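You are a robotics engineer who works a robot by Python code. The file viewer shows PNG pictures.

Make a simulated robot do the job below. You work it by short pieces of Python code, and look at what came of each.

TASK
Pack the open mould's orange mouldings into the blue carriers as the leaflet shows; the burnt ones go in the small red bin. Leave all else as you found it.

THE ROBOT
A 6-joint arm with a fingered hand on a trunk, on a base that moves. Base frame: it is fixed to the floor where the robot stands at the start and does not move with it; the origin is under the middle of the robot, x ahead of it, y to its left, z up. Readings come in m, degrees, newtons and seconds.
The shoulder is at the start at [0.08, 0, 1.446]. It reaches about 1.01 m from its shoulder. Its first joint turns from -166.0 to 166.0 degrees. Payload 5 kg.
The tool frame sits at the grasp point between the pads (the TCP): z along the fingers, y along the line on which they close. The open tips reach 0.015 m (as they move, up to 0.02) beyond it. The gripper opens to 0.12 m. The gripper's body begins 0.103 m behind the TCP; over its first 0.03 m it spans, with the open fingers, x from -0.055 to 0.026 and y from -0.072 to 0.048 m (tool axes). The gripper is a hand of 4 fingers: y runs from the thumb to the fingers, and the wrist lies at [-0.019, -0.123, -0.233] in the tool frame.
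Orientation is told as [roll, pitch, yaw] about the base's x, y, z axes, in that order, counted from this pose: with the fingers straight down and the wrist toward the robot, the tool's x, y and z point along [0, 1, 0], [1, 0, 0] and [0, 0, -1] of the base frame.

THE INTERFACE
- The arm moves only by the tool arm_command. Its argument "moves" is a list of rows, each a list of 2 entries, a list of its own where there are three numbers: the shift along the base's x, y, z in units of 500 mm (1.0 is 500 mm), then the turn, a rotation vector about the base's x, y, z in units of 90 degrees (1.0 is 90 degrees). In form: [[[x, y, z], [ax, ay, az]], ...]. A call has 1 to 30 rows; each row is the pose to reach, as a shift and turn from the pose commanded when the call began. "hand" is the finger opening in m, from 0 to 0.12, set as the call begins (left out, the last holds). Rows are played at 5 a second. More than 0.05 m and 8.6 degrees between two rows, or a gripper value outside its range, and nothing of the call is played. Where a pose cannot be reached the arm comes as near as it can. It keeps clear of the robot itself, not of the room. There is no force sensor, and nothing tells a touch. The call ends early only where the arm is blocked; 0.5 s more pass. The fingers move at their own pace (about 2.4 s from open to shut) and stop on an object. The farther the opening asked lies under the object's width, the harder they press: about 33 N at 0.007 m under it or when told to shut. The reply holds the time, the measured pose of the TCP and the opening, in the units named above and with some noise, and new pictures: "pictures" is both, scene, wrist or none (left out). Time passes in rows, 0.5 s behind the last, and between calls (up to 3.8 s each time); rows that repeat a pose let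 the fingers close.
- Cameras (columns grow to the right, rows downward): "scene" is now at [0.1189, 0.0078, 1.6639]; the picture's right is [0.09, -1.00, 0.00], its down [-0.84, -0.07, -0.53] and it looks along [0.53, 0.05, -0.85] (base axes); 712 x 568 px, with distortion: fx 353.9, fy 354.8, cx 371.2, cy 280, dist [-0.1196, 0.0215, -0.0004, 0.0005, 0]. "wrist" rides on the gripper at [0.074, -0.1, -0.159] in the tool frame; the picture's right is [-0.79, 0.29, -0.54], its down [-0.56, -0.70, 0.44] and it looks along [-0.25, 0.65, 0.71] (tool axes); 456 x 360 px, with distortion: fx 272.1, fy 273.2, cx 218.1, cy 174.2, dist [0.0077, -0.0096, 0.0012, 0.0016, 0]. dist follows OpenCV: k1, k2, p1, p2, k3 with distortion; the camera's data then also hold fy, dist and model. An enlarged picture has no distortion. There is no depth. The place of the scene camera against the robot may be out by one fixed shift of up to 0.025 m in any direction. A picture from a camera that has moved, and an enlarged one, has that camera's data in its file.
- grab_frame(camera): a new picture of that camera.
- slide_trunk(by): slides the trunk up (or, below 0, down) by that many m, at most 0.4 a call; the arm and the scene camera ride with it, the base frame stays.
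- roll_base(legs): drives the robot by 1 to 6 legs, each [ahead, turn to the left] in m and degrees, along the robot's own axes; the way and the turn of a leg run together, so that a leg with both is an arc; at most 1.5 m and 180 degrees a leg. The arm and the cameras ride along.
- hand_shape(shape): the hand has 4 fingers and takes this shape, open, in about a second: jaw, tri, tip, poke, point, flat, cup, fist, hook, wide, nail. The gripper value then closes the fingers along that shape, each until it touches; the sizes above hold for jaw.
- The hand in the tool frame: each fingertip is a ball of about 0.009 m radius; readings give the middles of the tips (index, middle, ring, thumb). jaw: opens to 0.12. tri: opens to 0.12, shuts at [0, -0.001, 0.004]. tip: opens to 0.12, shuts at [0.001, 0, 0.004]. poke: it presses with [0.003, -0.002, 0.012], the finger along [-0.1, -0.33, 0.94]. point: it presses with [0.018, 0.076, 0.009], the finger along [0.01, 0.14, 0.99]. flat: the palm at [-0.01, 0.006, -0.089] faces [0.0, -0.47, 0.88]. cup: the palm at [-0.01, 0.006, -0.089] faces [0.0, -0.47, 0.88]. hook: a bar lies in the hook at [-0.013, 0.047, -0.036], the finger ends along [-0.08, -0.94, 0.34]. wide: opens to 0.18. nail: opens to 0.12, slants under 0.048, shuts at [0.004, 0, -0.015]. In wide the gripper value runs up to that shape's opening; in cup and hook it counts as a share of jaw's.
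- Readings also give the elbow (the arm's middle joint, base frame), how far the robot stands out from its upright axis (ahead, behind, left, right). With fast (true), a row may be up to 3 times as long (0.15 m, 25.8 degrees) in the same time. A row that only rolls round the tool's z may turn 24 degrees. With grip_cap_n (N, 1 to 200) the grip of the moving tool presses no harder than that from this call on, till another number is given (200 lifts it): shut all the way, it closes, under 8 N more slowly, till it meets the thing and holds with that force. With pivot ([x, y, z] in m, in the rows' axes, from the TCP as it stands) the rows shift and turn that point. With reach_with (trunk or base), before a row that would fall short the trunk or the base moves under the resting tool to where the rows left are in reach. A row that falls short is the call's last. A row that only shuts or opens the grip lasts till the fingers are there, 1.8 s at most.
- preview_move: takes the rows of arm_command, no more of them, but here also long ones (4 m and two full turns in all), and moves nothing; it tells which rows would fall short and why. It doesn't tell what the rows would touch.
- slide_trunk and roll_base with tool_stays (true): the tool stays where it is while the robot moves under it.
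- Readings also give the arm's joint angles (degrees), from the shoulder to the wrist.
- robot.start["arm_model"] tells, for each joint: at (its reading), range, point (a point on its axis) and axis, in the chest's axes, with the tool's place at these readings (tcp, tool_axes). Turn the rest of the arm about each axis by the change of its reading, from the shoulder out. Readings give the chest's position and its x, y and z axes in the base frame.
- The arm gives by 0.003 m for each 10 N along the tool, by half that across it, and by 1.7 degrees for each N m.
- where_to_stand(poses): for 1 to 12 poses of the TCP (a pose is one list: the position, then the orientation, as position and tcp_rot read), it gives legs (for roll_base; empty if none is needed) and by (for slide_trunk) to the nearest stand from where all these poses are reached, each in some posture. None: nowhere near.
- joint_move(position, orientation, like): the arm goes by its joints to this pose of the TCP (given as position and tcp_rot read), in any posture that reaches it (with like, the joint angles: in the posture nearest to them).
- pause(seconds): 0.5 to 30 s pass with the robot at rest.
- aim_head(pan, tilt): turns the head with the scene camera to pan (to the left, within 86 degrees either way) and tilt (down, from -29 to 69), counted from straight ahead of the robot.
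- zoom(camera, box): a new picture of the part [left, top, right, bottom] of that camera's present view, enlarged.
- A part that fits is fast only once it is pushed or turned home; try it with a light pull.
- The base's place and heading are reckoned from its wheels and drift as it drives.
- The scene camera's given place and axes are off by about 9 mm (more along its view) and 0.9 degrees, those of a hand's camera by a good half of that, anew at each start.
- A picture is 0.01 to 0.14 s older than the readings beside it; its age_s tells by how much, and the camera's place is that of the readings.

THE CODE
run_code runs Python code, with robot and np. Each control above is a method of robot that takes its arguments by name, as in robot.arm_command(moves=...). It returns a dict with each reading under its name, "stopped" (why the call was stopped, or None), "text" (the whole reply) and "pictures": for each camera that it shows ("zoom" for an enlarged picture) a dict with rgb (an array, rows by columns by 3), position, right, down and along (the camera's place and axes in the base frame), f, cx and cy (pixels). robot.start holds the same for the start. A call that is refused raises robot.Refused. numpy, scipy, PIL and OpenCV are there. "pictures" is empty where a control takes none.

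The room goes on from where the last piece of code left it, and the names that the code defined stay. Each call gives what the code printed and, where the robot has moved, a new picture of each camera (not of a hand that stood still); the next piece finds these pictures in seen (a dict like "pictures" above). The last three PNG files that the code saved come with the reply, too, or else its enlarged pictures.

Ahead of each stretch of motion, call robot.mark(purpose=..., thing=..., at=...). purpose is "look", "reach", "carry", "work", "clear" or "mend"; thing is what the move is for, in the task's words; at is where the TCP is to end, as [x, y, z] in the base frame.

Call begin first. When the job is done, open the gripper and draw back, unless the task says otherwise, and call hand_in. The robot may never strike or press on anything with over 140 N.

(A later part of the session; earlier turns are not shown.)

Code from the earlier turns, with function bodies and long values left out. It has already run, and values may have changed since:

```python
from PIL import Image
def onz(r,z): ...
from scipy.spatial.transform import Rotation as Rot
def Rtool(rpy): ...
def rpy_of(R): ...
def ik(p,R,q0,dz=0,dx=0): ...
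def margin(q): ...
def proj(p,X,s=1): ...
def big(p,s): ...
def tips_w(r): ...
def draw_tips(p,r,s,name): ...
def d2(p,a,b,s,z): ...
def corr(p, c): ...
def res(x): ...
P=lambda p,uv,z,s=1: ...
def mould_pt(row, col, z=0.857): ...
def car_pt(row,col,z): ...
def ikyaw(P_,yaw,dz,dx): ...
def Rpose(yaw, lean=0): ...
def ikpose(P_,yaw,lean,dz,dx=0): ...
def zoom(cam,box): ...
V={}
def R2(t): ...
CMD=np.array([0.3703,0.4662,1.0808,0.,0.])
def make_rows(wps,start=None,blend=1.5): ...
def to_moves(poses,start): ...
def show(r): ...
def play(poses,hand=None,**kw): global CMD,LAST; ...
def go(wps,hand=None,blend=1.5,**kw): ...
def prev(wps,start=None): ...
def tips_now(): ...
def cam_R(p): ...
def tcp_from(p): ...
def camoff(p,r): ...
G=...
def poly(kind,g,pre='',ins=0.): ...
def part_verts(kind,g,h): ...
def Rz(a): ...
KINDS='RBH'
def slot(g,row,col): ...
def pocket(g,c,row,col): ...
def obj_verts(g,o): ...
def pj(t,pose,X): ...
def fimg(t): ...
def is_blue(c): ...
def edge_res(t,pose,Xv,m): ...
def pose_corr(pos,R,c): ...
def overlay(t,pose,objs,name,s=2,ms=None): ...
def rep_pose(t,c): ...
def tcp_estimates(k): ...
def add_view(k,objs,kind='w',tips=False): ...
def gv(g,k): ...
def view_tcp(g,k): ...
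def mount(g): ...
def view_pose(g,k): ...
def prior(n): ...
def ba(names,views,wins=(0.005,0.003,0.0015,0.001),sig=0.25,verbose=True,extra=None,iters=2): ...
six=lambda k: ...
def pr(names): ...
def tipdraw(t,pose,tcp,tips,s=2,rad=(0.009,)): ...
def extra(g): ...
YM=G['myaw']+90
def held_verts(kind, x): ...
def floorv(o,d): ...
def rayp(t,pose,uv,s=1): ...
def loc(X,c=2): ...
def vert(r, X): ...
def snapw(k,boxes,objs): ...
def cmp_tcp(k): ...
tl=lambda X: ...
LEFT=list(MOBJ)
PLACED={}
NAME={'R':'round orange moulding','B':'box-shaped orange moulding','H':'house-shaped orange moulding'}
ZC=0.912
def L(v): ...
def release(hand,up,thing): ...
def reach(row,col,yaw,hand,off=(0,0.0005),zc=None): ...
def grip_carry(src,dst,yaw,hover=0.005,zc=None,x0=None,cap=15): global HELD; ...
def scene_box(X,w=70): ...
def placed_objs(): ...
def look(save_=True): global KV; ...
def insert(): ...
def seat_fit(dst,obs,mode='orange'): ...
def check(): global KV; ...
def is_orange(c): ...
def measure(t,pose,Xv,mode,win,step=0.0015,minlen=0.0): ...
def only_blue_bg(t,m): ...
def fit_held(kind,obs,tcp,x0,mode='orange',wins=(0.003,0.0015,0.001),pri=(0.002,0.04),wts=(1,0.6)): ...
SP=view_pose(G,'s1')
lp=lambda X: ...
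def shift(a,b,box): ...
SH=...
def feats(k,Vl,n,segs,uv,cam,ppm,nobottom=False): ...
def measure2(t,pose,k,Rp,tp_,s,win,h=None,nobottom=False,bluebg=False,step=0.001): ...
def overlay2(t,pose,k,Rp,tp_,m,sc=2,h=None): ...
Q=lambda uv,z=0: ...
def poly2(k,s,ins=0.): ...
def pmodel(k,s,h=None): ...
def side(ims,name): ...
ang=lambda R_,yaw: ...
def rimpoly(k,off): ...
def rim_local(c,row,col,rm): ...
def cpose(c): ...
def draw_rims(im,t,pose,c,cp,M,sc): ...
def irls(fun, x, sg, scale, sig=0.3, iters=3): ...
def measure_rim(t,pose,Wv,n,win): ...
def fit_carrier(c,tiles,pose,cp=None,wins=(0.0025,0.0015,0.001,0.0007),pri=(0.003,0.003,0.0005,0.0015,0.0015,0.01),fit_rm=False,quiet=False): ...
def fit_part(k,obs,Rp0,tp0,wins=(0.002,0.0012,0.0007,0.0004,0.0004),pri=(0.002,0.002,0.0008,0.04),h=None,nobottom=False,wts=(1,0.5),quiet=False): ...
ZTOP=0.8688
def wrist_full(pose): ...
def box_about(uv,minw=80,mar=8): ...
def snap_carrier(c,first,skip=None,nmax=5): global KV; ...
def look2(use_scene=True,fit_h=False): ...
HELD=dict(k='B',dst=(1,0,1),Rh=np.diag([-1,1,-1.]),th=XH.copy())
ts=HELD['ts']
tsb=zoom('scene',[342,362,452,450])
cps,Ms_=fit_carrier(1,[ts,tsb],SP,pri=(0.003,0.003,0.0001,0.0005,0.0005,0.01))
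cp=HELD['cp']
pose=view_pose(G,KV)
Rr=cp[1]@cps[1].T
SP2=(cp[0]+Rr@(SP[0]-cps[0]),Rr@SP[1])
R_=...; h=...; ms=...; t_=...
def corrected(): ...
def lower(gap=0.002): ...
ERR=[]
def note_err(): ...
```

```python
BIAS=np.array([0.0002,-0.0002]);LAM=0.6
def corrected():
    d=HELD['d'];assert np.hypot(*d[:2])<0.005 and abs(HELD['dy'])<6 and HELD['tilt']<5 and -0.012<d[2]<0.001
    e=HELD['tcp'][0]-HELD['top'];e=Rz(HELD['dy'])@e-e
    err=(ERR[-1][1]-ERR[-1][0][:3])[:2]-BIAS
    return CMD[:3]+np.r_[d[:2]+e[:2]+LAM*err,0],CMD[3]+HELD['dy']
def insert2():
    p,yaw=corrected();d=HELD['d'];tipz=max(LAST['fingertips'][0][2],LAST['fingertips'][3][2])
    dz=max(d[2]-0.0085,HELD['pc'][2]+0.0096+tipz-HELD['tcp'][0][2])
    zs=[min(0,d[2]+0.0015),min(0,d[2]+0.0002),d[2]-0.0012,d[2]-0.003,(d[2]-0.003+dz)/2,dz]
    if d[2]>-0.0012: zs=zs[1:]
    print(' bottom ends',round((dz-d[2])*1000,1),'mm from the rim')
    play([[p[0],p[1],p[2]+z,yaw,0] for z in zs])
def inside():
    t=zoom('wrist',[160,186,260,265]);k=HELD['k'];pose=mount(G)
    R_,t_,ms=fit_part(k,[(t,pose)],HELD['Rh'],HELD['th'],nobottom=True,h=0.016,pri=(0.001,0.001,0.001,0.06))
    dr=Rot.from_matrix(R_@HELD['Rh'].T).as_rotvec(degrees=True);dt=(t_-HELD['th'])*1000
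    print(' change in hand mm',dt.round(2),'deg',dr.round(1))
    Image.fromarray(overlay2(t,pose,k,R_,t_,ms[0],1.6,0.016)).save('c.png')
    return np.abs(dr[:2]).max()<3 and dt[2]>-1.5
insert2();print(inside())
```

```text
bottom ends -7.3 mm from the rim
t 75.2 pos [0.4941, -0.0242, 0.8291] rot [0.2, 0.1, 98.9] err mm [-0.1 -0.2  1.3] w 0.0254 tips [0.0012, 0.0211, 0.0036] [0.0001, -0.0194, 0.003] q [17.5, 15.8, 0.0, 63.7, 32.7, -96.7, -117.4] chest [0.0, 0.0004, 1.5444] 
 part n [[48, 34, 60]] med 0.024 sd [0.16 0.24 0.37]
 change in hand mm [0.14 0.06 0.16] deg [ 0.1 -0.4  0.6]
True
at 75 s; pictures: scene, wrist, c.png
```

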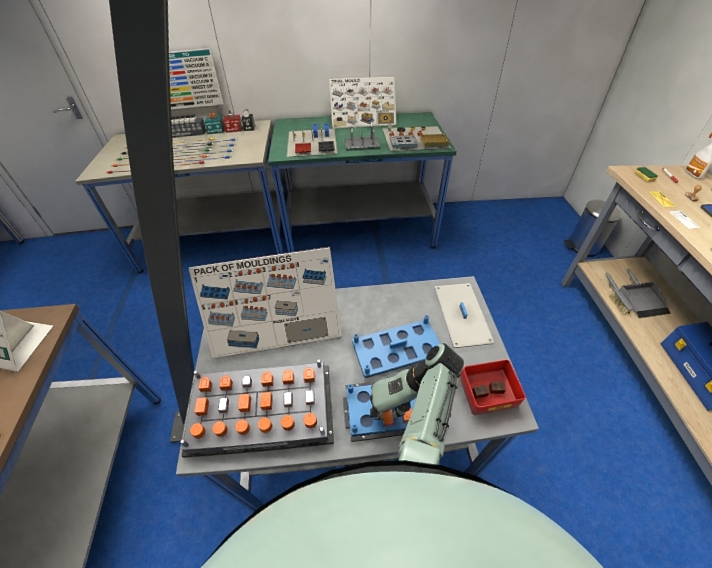

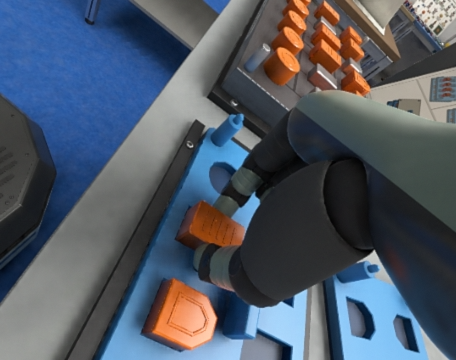

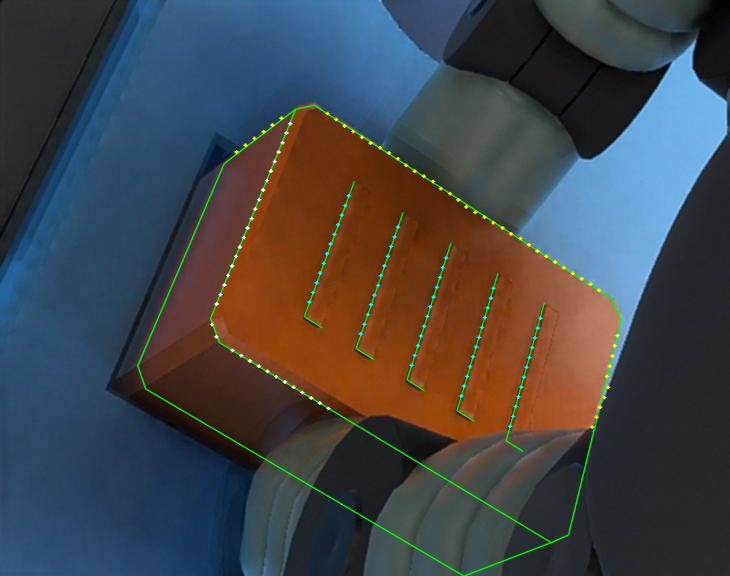

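```python
PROT=0.014
def update_carrier(c):
    t=zoom('scene',[340,355,455,447]);cp,M=fit_carrier(c,[t],SP,pri=(0.002,0.002,0.00005,0.0002,0.0002,0.01))
    n=sum(len(m['E']) for _,_,_,m,_ in M)
    if n>100:
        G['c%dx'%c],G['c%dy'%c]=map(float,cp[0][:2]);G['c%dyaw'%c]=float(np.degrees(np.arctan2(cp[1][1,0],cp[1][0,0])))
def check2():
    c,row,col=HELD['dst'];k=HELD['k'];PLACED[HELD['dst']]=k
    update_carrier(c)
    pose,tcp=snap_carrier(c,[135,205,235,284],(row,col),3);cp,M=fit_carrier(c,V[KV],pose)
    pc=cp[0]+cp[1]@np.array([0.036*(2*row-1),-0.058*(col-1.5),0]);Rk=cp[1]@Rz(180*row)
    R_,t_,ms=fit_part(k,[(V[KV][0],pose)],Rk,pc+[0,0,PROT],h=PROT,nobottom=True,pri=(0.001,0.001,0.002,0.06),wins=(0.003,0.002,0.001,0.0006,0.0004))
    e=(t_-pc)@Rk*1000;a=Rot.from_matrix(Rk.T@R_).as_rotvec(degrees=True)
    print(' SEAT',HELD['dst'],k,'top',e.round(1),'deg',a.round(1))
    ts=zoom('scene',scene_box(pc+[0,0,0.01],56))
    side([overlay2(V[KV][0],pose,k,R_,t_,ms[0],1.586,PROT),big(ts,1)],'c.png')
    return abs(e[2]-14)<1.3 and np.abs(a[:2]).max()<3
def slot2(row,col): s=slot(G,row,col);s[2]=ZTOP;return s
GD=0.0018
def reach(row,col,yaw,hand,off=(0,0.0),zc=None):
    zc=zc or ZC
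    tg=slot2(row,col)+Rpose(yaw)@np.array([off[0],off[1],0]);tg[2]-=GD;tg[:2]-=BIAS
    robot.mark(purpose='reach',thing=NAME[KINDS[row]],at=L(tg))
    wps=[]
    if CMD[2]<0.895: wps.append([CMD[0]+0.1*(tg[0]-CMD[0]),CMD[1]+0.1*(tg[1]-CMD[1]),zc-0.005,CMD[3]+0.1*(yaw-CMD[3]),CMD[4]])
    wps+=[[tg[0],tg[1],0.908,yaw,0],[tg[0],tg[1],0.884,yaw,0,0.022],[*tg,yaw,0,0.011]]
    return go(wps,hand=hand)
def grip_carry(src,dst,yaw,hover=0.005,zc=None,cap=20):
    global HELD
    zc=zc or ZC
    k,c,pyaw=pocket(G,*dst);Rt=Rpose(CMD[3])
    th=(slot2(*src)-CMD[:3]-np.r_[BIAS,0])@Rt;th[1]=0.0;th[2]=-0.0022
    HELD=dict(k=k,dst=dst,src=src,Rh=Rt.T@Rz(G['myaw']),th=th)
    tg=c+[0,0,SH['h']+hover]-Rpose(yaw)@th;tg[:2]-=BIAS
    play([CMD],hand=0.0,grip_cap_n=cap)
    assert LAST['width']>0.018
    robot.mark(purpose='carry',thing=NAME[k],at=L(tg-[0,0,hover+0.007]))
    zc2=tg[2]+0.047
    go([[CMD[0],CMD[1],CMD[2]+0.02,CMD[3],0,0.012],[CMD[0],CMD[1],max(zc,zc2)+0.003,CMD[3],0,0.028],[tg[0],tg[1],max(zc-0.008,zc2),yaw,0],[tg[0],tg[1],tg[2]+0.018,yaw,0,0.025],[tg[0],tg[1],tg[2]+0.003,yaw,0,0.012],[*tg,yaw,0,0.003]])
    LEFT.remove(('m',)+tuple(src))
release(0.032,0.045,NAME['B'])
assert check2()
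Y0=G['myaw']
reach(0,5,Y0,0.040)
grip_carry((0,5),(1,0,3),G['c1yaw'])
look2();note_err()
```

```text
t 77.1 pos [0.4961, -0.025, 0.8718] rot [0.1, 0.2, 98.7] err mm [ 1.9 -1.  -1. ] w 0.0349 tips [0.0019, 0.025, 0.0042] [0.0006, -0.0262, 0.0023] q [17.4, 14.2, 0.0, 73.3, 33.4, -103.4, -112.9] chest [0.0003, 0.0004, 1.5443] 
 carrier n 234 med 0.111 shift [-0.34  0.25 -0.  ] [ 0.   -0.   -0.08] sd [0.14 0.08 0.05] 
 carrier n 215 med 0.227 shift [-0.82 -0.19  0.76] [ 0.02 -0.02 -0.12] sd [0.11 0.22 0.31] 
 part n [[43, 50, 61]] med 0.008 sd [0.11 0.23 0.45]
 SEAT (1, 0, 1) B top [ 0.9 -0.5 14.1] deg [-0.2  0.1  0. ]
t 80.5 pos [0.4562, 0.1804, 0.8685] rot [-0.2, 0.0, 10.8] err mm [-0.4 -1.   1.5] w 0.0409 tips [0.0002, 0.0293, 0.0035] [0.0001, -0.0309, 0.0034] q [-28.1, -11.9, 0.0, 102.2, -12.7, -55.3, 21.2] chest [0.0002, 0.0004, 1.5443] 
t 81.8 pos [0.4558, 0.1799, 0.8683] rot [-0.2, 0.0, 10.8] err mm [-0.8 -1.5  1.3] w 0.03 tips [0.0008, 0.024, 0.0056] [-0.0008, -0.0225, 0.0034] q [-28.1, -11.9, 0.0, 102.2, -12.7, -55.3, 21.2] chest [0.0003, 0.0002, 1.5443] 
t 85.3 pos [0.5146, -0.1374, 0.8402] rot [-0.1, -0.1, 10.3] err mm [ 0.8 -0.2 -0.6] w 0.0283 tips [0.0009, 0.0228, 0.0048] [0.0006, -0.0247, 0.0033] q [29.4, -1.6, 0.0, 87.8, 26.7, -59.0, -48.2] chest [0.0003, 0.0005, 1.5443] 
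 carrier n 359 med 0.053 shift [-0.66  0.02  0.2 ] [ 0.04 -0.04  0.06] sd [0.15 0.07 0.18] 
 part n [[70, 17, 17]] med 0.066 sd [0.16 0.09 0.24]
 in hand [ 2.31  0.97 -0.75] to pocket mm [-0.42 -2.83 -3.71] yaw 0 tilt [1.77 2.47]
 true-cmd [ 1.26 -0.34  0.05] {'read': [-0.5, 0.1, -0.7], 'fk': [-0.2, 0.3, 1.4], 'cam': [-0.7, -0.7, 0.1]}
at 85 s; pictures: scene, wrist, c.png, a.png, b.png
```

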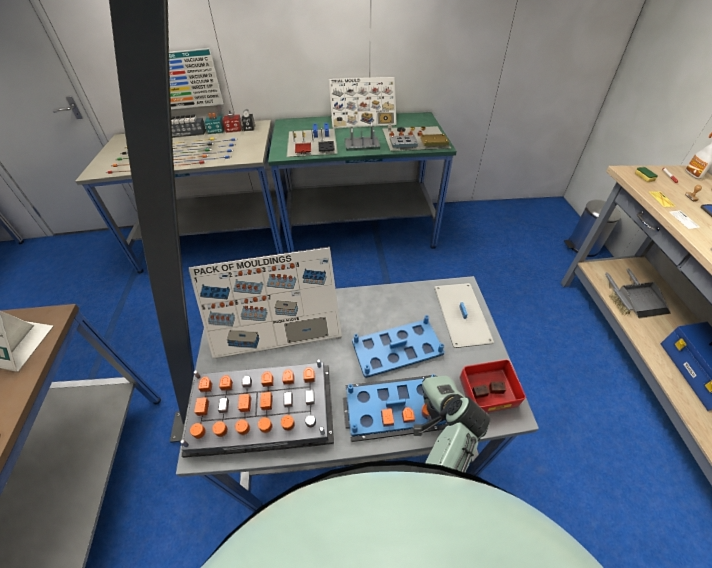

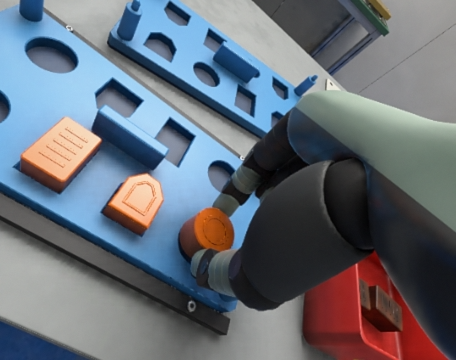

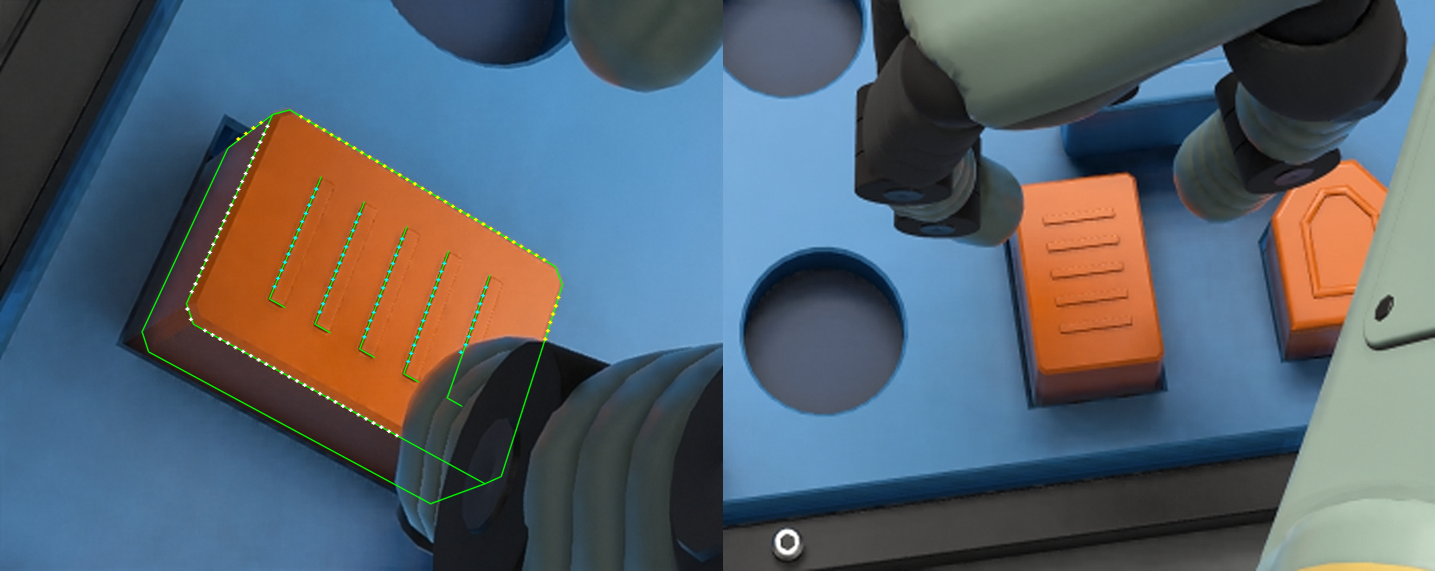

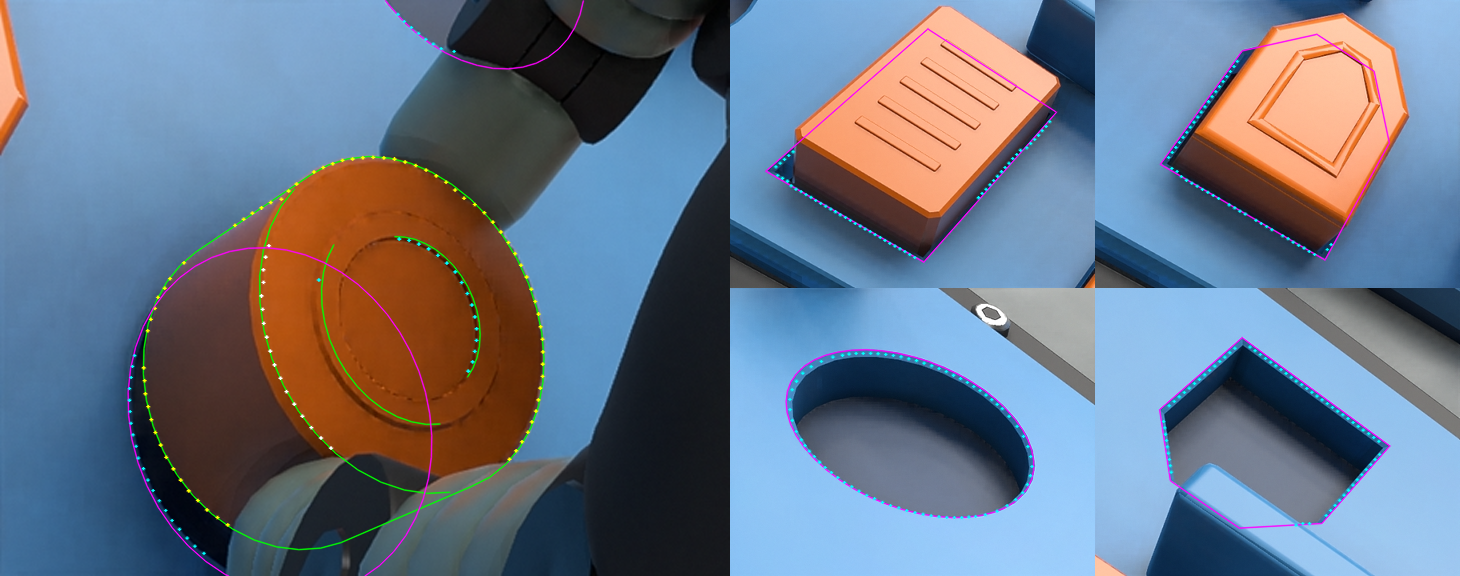

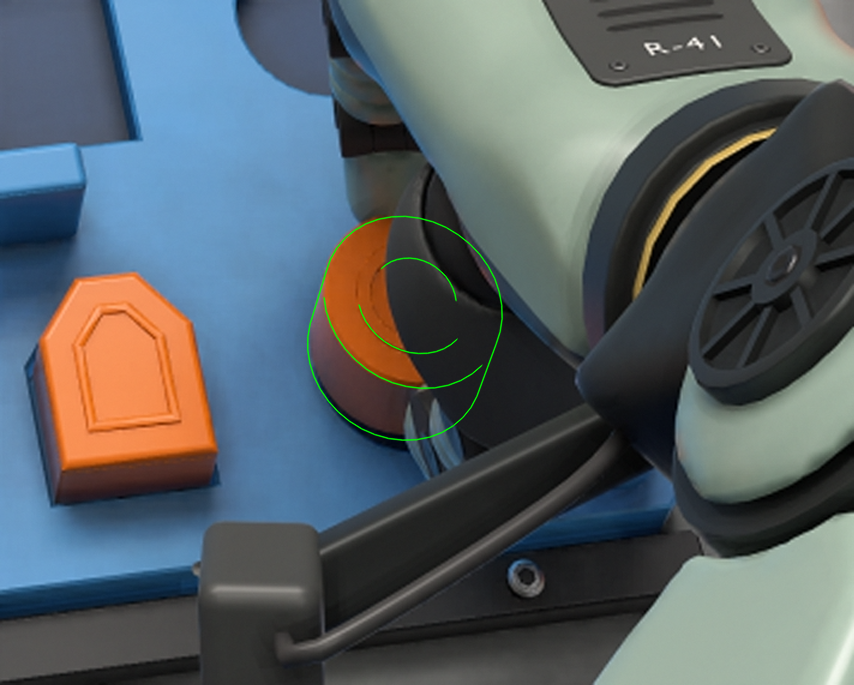

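```python
def fit_part1(k,obs,Rp0,tp0,x,wins,pri,h,nobottom,wts,w1):
    Vl=pmodel(k,SH,h)[0]
    P_=lambda x:(Rot.from_rotvec(x[3:]).as_matrix()@Rp0,tp0+x[:3])
    sg=np.r_[pri[:3],[pri[3]]*3]
    if k=='R': sg[5]=1e-4
    for win in wins:
        ms=[measure2(t,ps_,k,*P_(x),SH,win,h,nobottom,bluebg=(t['rgb'].shape[1]>500)) for t,ps_ in obs]
        if not any(ms): return None
        def f(x):
            R_,t_=P_(x);Wv=t_+Vl@R_.T
            return np.concatenate([w*edge_res(t,ps_,Wv,m)*(np.array(w1)[m['Ty']] if win>0.001 else 1) for (t,ps_),m,w in zip(obs,ms,wts) if m])
        x,rr=irls(f,x,sg,max(0.12,win*400),sig=0.2,iters=2)
    return np.exp(-.5*(rr/0.1)**2).sum()-0.5*((x/sg)**2).sum(),P_(x),ms,rr,irls.cov
def fit_part(k,obs,Rp0,tp0,wins=(0.003,0.002,0.0012,0.0007,0.0004,0.0004),pri=(0.002,0.002,0.0008,0.04),h=None,nobottom=False,wts=(1,0.5),quiet=False):
    ray_=tp0-obs[0][1][0];ray_/=np.linalg.norm(ray_);best=[]
    for dd,w1 in [(0,(1,1,0.2)),(0,(1,0.1,0.1)),(-0.0015,(1,1,1)),(0.0015,(1,1,1)),(0,(1,1,0))]:
        r_=fit_part1(k,obs,Rp0,tp0,np.r_[ray_*dd,0,0,0],wins,pri,h,nobottom,wts,w1)
        if r_: best.append(r_)
    sc,P_,ms,rr,cov=max(best,key=lambda b:b[0])
    if not quiet: print(' part n',[np.bincount(m['Ty'],minlength=3).tolist() if m else 0 for m in ms],'med',np.median(np.abs(rr)).round(3),'scores',[int(b[0]) for b in best],'sd',(np.sqrt(np.diag(cov))[:3]*1000).round(2))
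    return (*P_,ms)
HELD['Rh']=Rpose(CMD[3]).T@Rz(G['myaw']);HELD['th']=np.array([0.001,0,-0.002])
look2();note_err()
```

```text
carrier n 359 med 0.053 shift [-0.64  0.03  0.19] [ 0.04 -0.04  0.07] sd [0.15 0.07 0.18] 
 part n [[67, 19, 29]] med 0.027 scores [100, 100, 100, 100, 100] sd [0.14 0.07 0.21]
 in hand [ 2.81  0.28 -0.9 ] to pocket mm [-0.75 -2.72 -3.84] yaw 0 tilt [ 0.06 -0.14]
 true-cmd [ 1.24 -0.35  0.06] {'read': [-0.4, 0.2, -0.7], 'fk': [-0.2, 0.3, 1.4], 'cam': [-0.7, -0.7, 0.1]}
at 85 s; pictures: a.png, b.png
```

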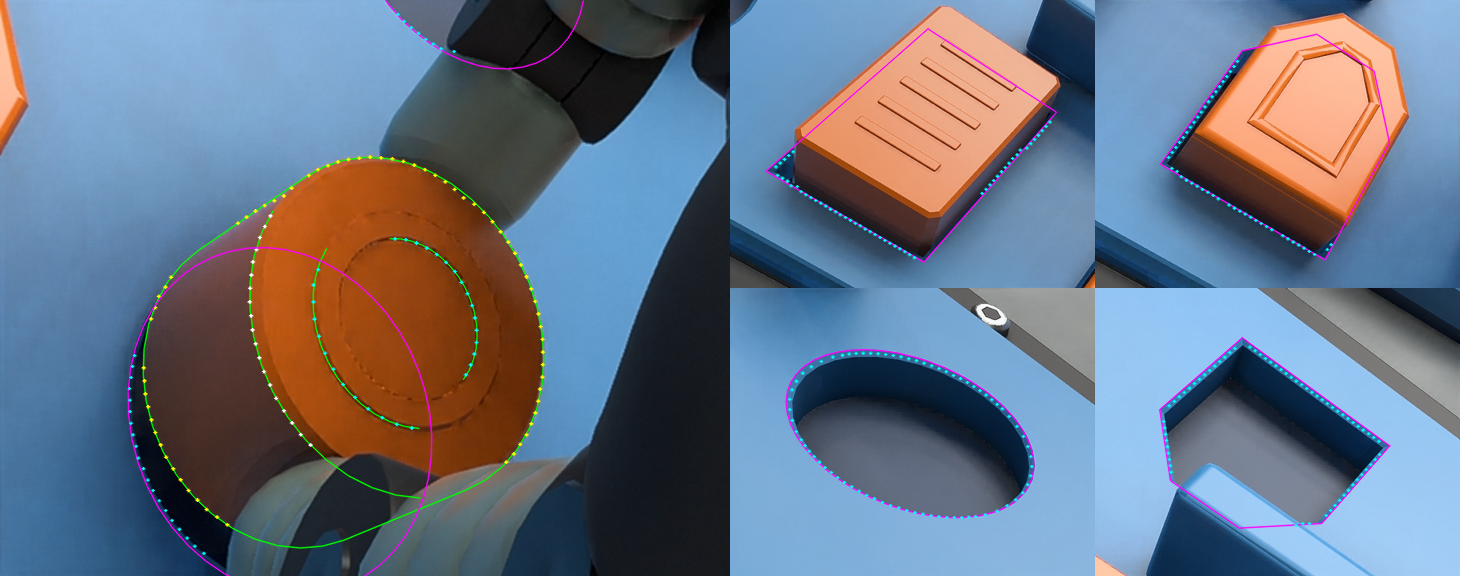

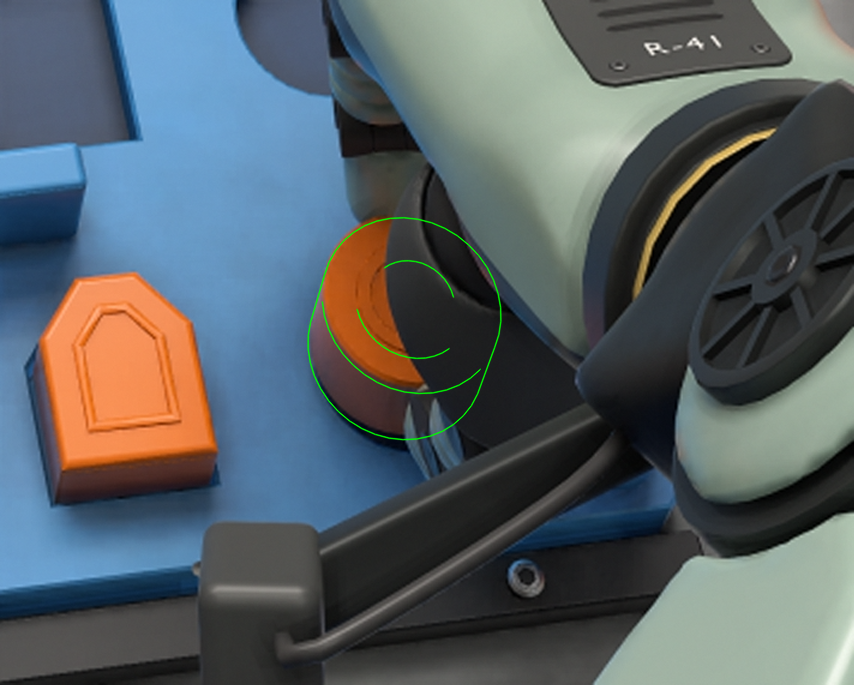

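```python
def settle_in(tol=0.0011):
    lower(0.0015);look2(False);note_err()
    if np.hypot(*HELD['d'][:2])>tol+0.0004: print('NOT INSERTED');return False
    insert2();return inside()
ok=settle_in();print(ok)
```

```text
t 86.0 pos [0.5142, -0.1404, 0.8379] rot [-0.1, -0.1, 10.3] err mm [ 0.5 -0.4 -0.6] w 0.0287 tips [0.0009, 0.0228, 0.0048] [0.0006, -0.0247, 0.0033] q [29.9, -1.5, 0.0, 87.1, 27.0, -58.7, -49.0] chest [0.0004, 0.0003, 1.5443] 
 carrier n 344 med 0.035 shift [-0.06 -0.47  0.48] [ 0.05 -0.02  0.05] sd [0.14 0.07 0.17] 
 part n [[71, 18, 29]] med 0.024 scores [103, 103, 103, 103, 103] sd [0.14 0.07 0.21]
 in hand [ 2.78  0.28 -0.83] to pocket mm [ 0.57 -0.03 -0.69] yaw 0 tilt [ 0.08 -0.24]
 true-cmd [-0.03 -0.22 -0.68] {'read': [0.6, -0.2, 0.1], 'fk': [-0.4, -0.2, 0.9], 'cam': [-0.4, -1.7, 0.2]}
 bottom ends -8.2 mm from the rim
t 87.3 pos [0.5152, -0.1408, 0.8289] rot [-0.1, -0.1, 10.3] err mm [ 1.1 -0.7 -0.7] w 0.0287 tips [0.0009, 0.0228, 0.0048] [0.0006, -0.0247, 0.0033] q [29.7, -1.2, 0.0, 85.3, 27.4, -57.3, -49.6] chest [0.0004, 0.0003, 1.5443] 
 part n [[43, 18, 28]] med 0.028 scores [77, 77, 77, 77, 77] sd [0.19 0.29 0.45]
 change in hand mm [ 0.16 -0.2  -0.28] deg [ 0.1 -0.5 -0. ]
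True
at 87 s; pictures: scene, wrist, a.png, c.png
```

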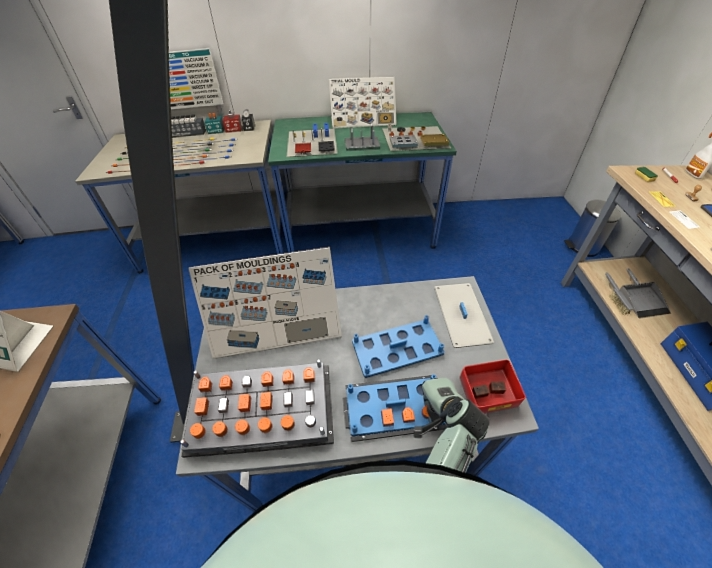

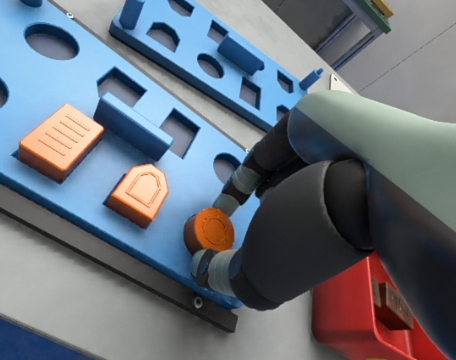

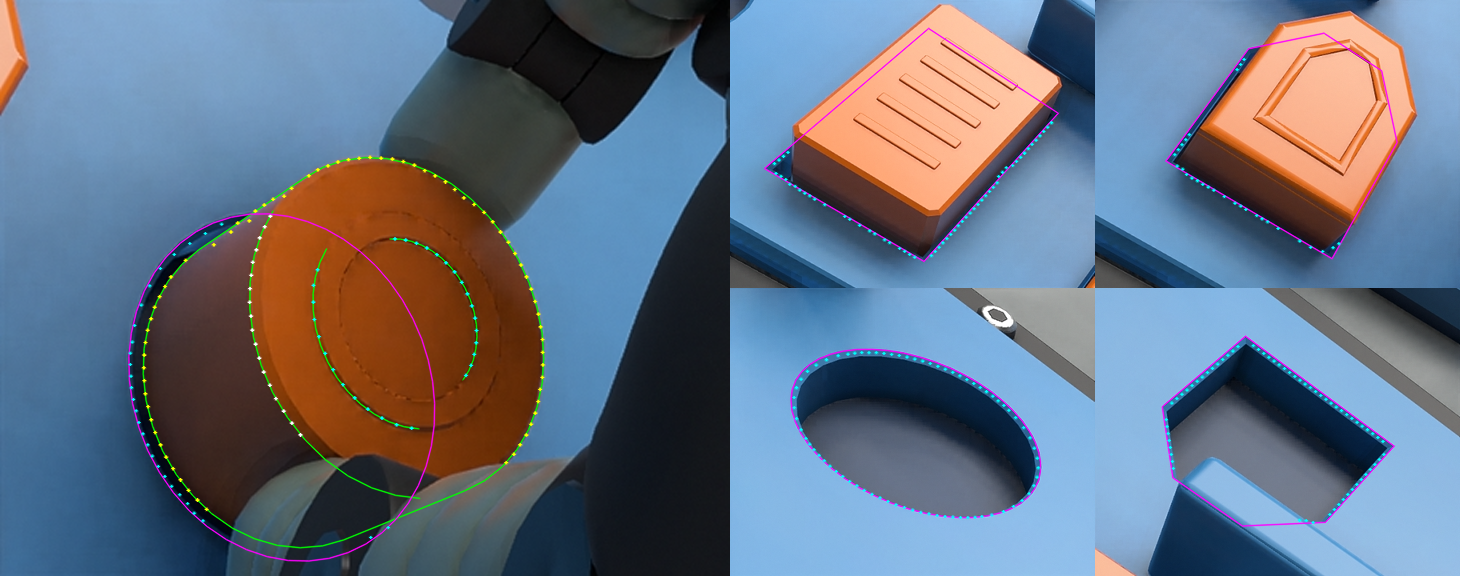

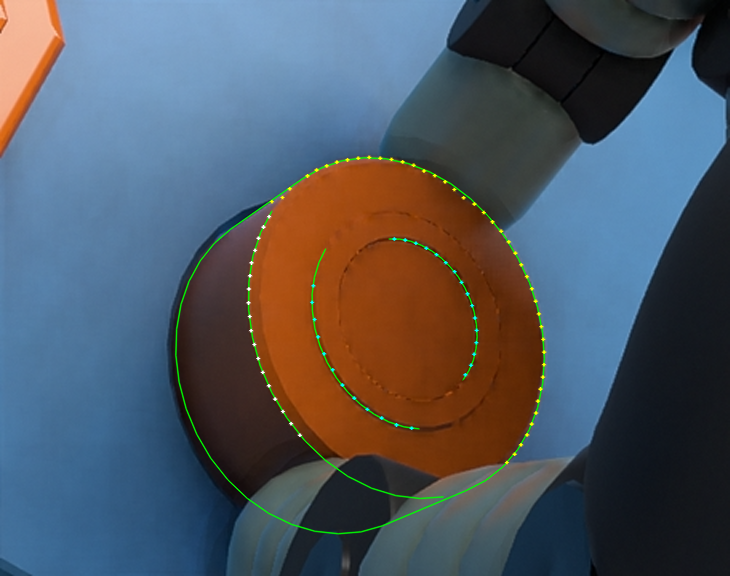

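```python
def settle_in(tol=0.0011):
    lower(0.002);look2(False);note_err()
    if np.hypot(*HELD['d'][:2])>tol+0.0004: print('NOT INSERTED');return False
    insert2();return inside()
release(0.040,0.045,NAME['R'])
assert check2()
reach(0,4,Y0,0.040,off=(0.001,0))
grip_carry((0,4),(1,0,0),G['c1yaw'],hover=0.007)
look2();note_err()
```

```text
t 89.5 pos [0.5135, -0.1388, 0.8725] rot [-0.2, -0.1, 10.3] err mm [-0.6  1.3 -2.1] w 0.04 tips [0.0001, 0.0289, 0.0048] [-0.0011, -0.0309, 0.0032] q [29.8, -2.3, 0.0, 94.0, 25.5, -64.0, -45.8] chest [0.0004, 0.0003, 1.5443] 
 carrier n 500 med 0.11 shift [ 0.22  0.05 -0.  ] [-0.   -0.    0.15] sd [0.06 0.04 0.05] 
 carrier n 200 med 0.088 shift [-0.67 -0.68  0.8 ] [ 0.07 -0.04 -0.23] sd [0.13 0.1  0.26] 
 part n [[39, 25, 30]] med 0.017 scores [91, 91, 91, 91, 91] sd [0.32 0.14 0.59]
 SEAT (1, 0, 3) R top [ 0.5  0.2 13.9] deg [ 0.1 -0.1  0. ]
t 92.7 pos [0.4443, 0.2409, 0.8663] rot [-0.1, -0.1, 10.3] err mm [-1.1 -0.5 -0.7] w 0.0399 tips [0.0001, 0.0289, 0.0048] [0.0003, -0.0307, 0.0045] q [-38.9, -8.5, 0.0, 99.0, -19.8, -58.6, 34.0] chest [0.0004, 0.0005, 1.5443] 
t 94.0 pos [0.4442, 0.2409, 0.8665] rot [-0.1, -0.1, 10.3] err mm [-1.2 -0.5 -0.5] w 0.0292 tips [0.0015, 0.0222, 0.005] [-0.0001, -0.0242, 0.0028] q [-39.0, -8.5, 0.0, 99.0, -19.8, -58.6, 34.0] chest [0.0003, 0.0005, 1.5443] 
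t 97.0 pos [0.481, 0.0349, 0.8424] rot [-0.1, -0.1, 10.3] err mm [-1.3  0.  -0.4] w 0.027 tips [0.0015, 0.0222, 0.005] [-0.0005, -0.025, 0.0041] q [1.2, -12.7, 0.0, 98.7, 9.0, -49.8, -15.2] chest [0.0002, 0.0004, 1.5443] 
 carrier n 159 med 0.069 shift [-0.18 -0.35  0.53] [-0.   -0.01 -0.11] sd [0.18 0.14 0.23] 
 part n [[60, 16, 31]] med 0.029 scores [87, 87, 87, 87, 87] sd [0.18 0.09 0.26]
 in hand [-2.25 -0.56 -1.84] to pocket mm [ 0.84  0.69 -6.27] yaw 0 tilt [-0.07  0.14]
 true-cmd [-0.11  0.58 -0.39] {'read': [-1.2, -0.5, -0.0], 'fk': [0.4, -0.3, 1.2], 'cam': [0.0, 0.0, 0.6]}
at 97 s; pictures: scene, wrist, c.png, a.png, b.png
```

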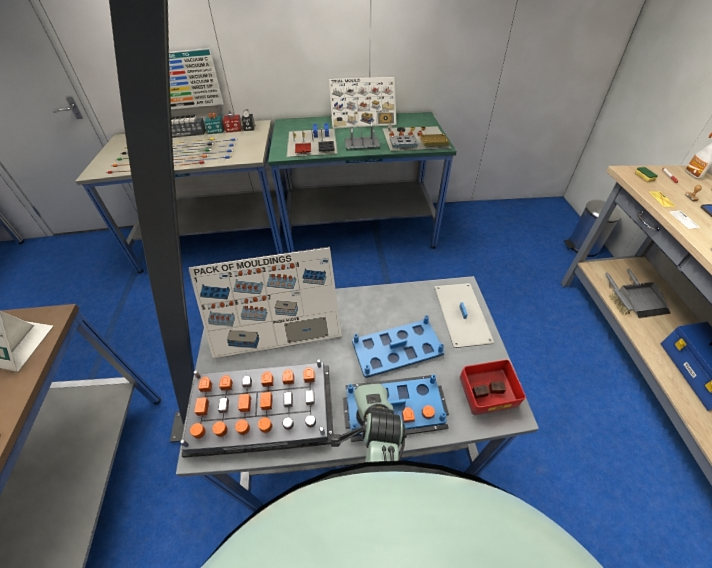

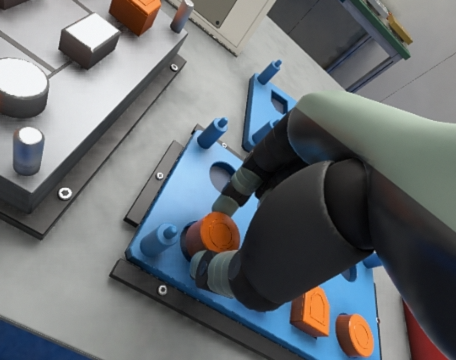

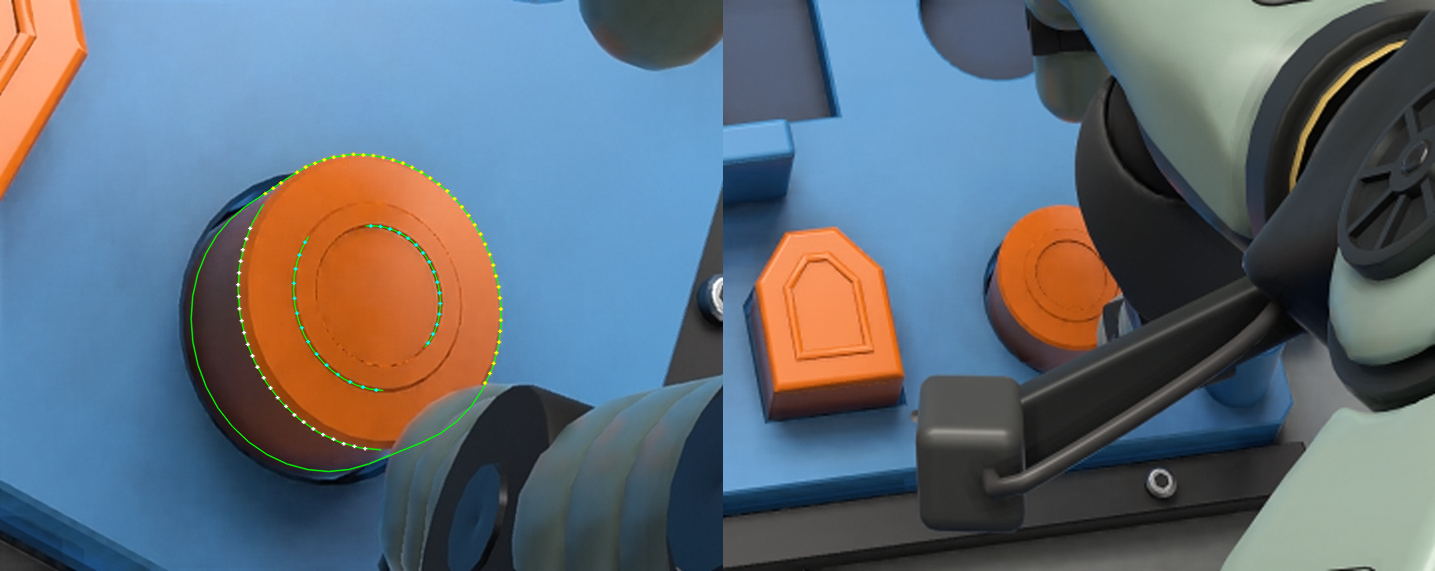

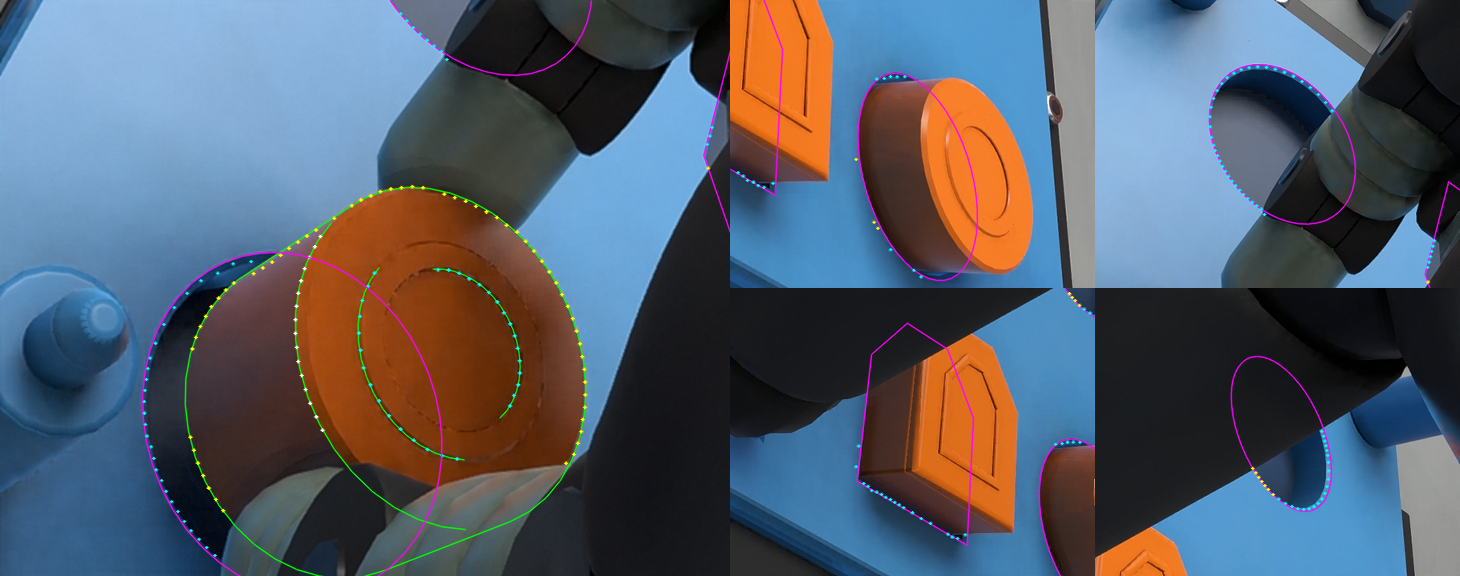

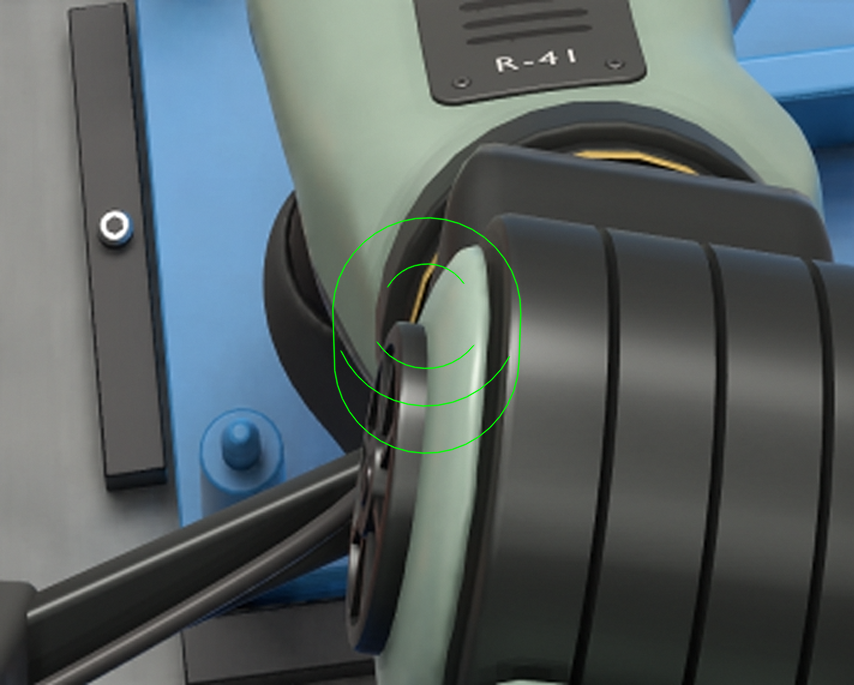

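```python
assert settle_in()
release(0.040,0.045,NAME['R'])
assert check2()
reach(1,3,YM,0.034)
grip_carry((1,3),(1,1,2),G['c1yaw']+90,hover=0.007)
look2();note_err()
```

```text
t 97.7 pos [0.4825, 0.0369, 0.8387] rot [-0.1, 0.0, 10.3] err mm [-0.5  0.9  0.2] w 0.0265 tips [0.0015, 0.0222, 0.005] [-0.0005, -0.025, 0.0041] q [1.0, -12.5, 0.0, 97.7, 8.9, -49.2, -15.1] chest [0.0004, 0.0004, 1.5443] 
 carrier n 151 med 0.067 shift [-0.67  0.05  0.56] [-0.   -0.02 -0.08] sd [0.18 0.15 0.23] 
 part n [[59, 15, 32]] med 0.03 scores [90, 90, 90, 90, 90] sd [0.19 0.09 0.27]
 in hand [-2.29 -0.65 -1.74] to pocket mm [-0.06 -0.03 -1.58] yaw 0 tilt [-0.04 -0.04]
 true-cmd [ 0.12  0.15 -0.7 ] {'read': [-0.6, 0.7, 0.9], 'fk': [-0.7, -0.2, 0.4], 'cam': [-1.3, -0.2, 0.2]}
 bottom ends -7.1 mm from the rim
t 99.2 pos [0.4832, 0.0367, 0.8297] rot [-0.1, -0.1, 10.3] err mm [ 0.3  0.5 -0.2] w 0.0265 tips [0.0015, 0.0222, 0.005] [-0.0005, -0.025, 0.0041] q [1.0, -12.2, 0.0, 96.1, 9.2, -47.8, -15.4] chest [0.0004, 0.0004, 1.5443] 
 part n [[42, 13, 32]] med 0.036 scores [73, 73, 73, 73, 73] sd [0.2  0.3  0.47]
 change in hand mm [ 0.12 -0.16 -0.26] deg [0.3 0.  0. ]
t 101.5 pos [0.4816, 0.0358, 0.8754] rot [-0.1, -0.1, 10.3] err mm [-1.3 -0.4  0.5] w 0.0389 tips [-0.0002, 0.0294, 0.0058] [-0.0001, -0.0315, 0.0043] q [1.0, -13.4, 0.0, 104.7, 8.2, -55.1, -13.9] chest [0.0004, 0.0004, 1.5443] 
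 carrier n 207 med 0.112 shift [ 0.12  0.04 -0.  ] [-0.   -0.   -0.08] sd [0.14 0.11 0.05] 
 carrier n 147 med 0.102 shift [-0.41 -0.65  0.36] [ 0.01 -0.01 -0.08] sd [0.22 0.15 0.34] 
 part n [[37, 20, 30]] med 0.02 scores [84, 84, 84, 84, 84] sd [0.35 0.16 0.65]
 SEAT (1, 0, 0) R top [-0.2 -0.3 14.6] deg [ 0.2 -0.1 -0. ]
t 105.0 pos [0.5007, 0.3123, 0.8669] rot [0.2, 0.1, 100.7] err mm [-0.7  0.5 -0.1] w 0.0316 tips [0.0009, 0.026, 0.0049] [0.0008, -0.0276, 0.0045] q [-22.9, 18.9, 0.0, 65.8, 36.8, -78.6, -83.3] chest [0.0003, 0.0006, 1.5443] 
t 106.3 pos [0.5007, 0.3119, 0.8669] rot [0.2, 0.1, 100.6] err mm [-0.7  0.1 -0.1] w 0.0236 tips [0.0019, 0.0202, 0.0051] [0.0002, -0.0211, 0.0028] q [-22.8, 18.8, 0.0, 65.9, 36.7, -78.6, -83.3] chest [0.0004, 0.0004, 1.5443] 
t 110.2 pos [0.575, -0.0672, 0.8438] rot [0.0, 0.1, 100.6] err mm [ 0.5 -0.1  1. ] w 0.0234 tips [0.0019, 0.0202, 0.0051] [0.0002, -0.0211, 0.0028] q [18.9, 34.1, 0.0, 36.1, 31.5, -90.3, -125.1] chest [0.0004, 0.0004, 1.5443] 
 carrier n 279 med 0.14 shift [ 0.04 -0.47  0.09] [-0.03 -0.05  0.15] sd [0.09 0.08 0.18] 
 part n [[57, 20, 59]] med 0.021 scores [120, 120, 120, 120, 120] sd [0.07 0.15 0.22]
 in hand [-0.33  0.33 -1.91] to pocket mm [-0.42 -0.86 -7.41] yaw -1.15 tilt [-0.43  0.19]
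 true-cmd [0.46 0.55 0.74] {'read': [0.0, -0.7, 0.3], 'fk': [0.7, -0.3, 0.5], 'cam': [-0.1, -0.3, 0.3]}
at 110 s; pictures: scene, wrist, c.png, a.png, b.png
```

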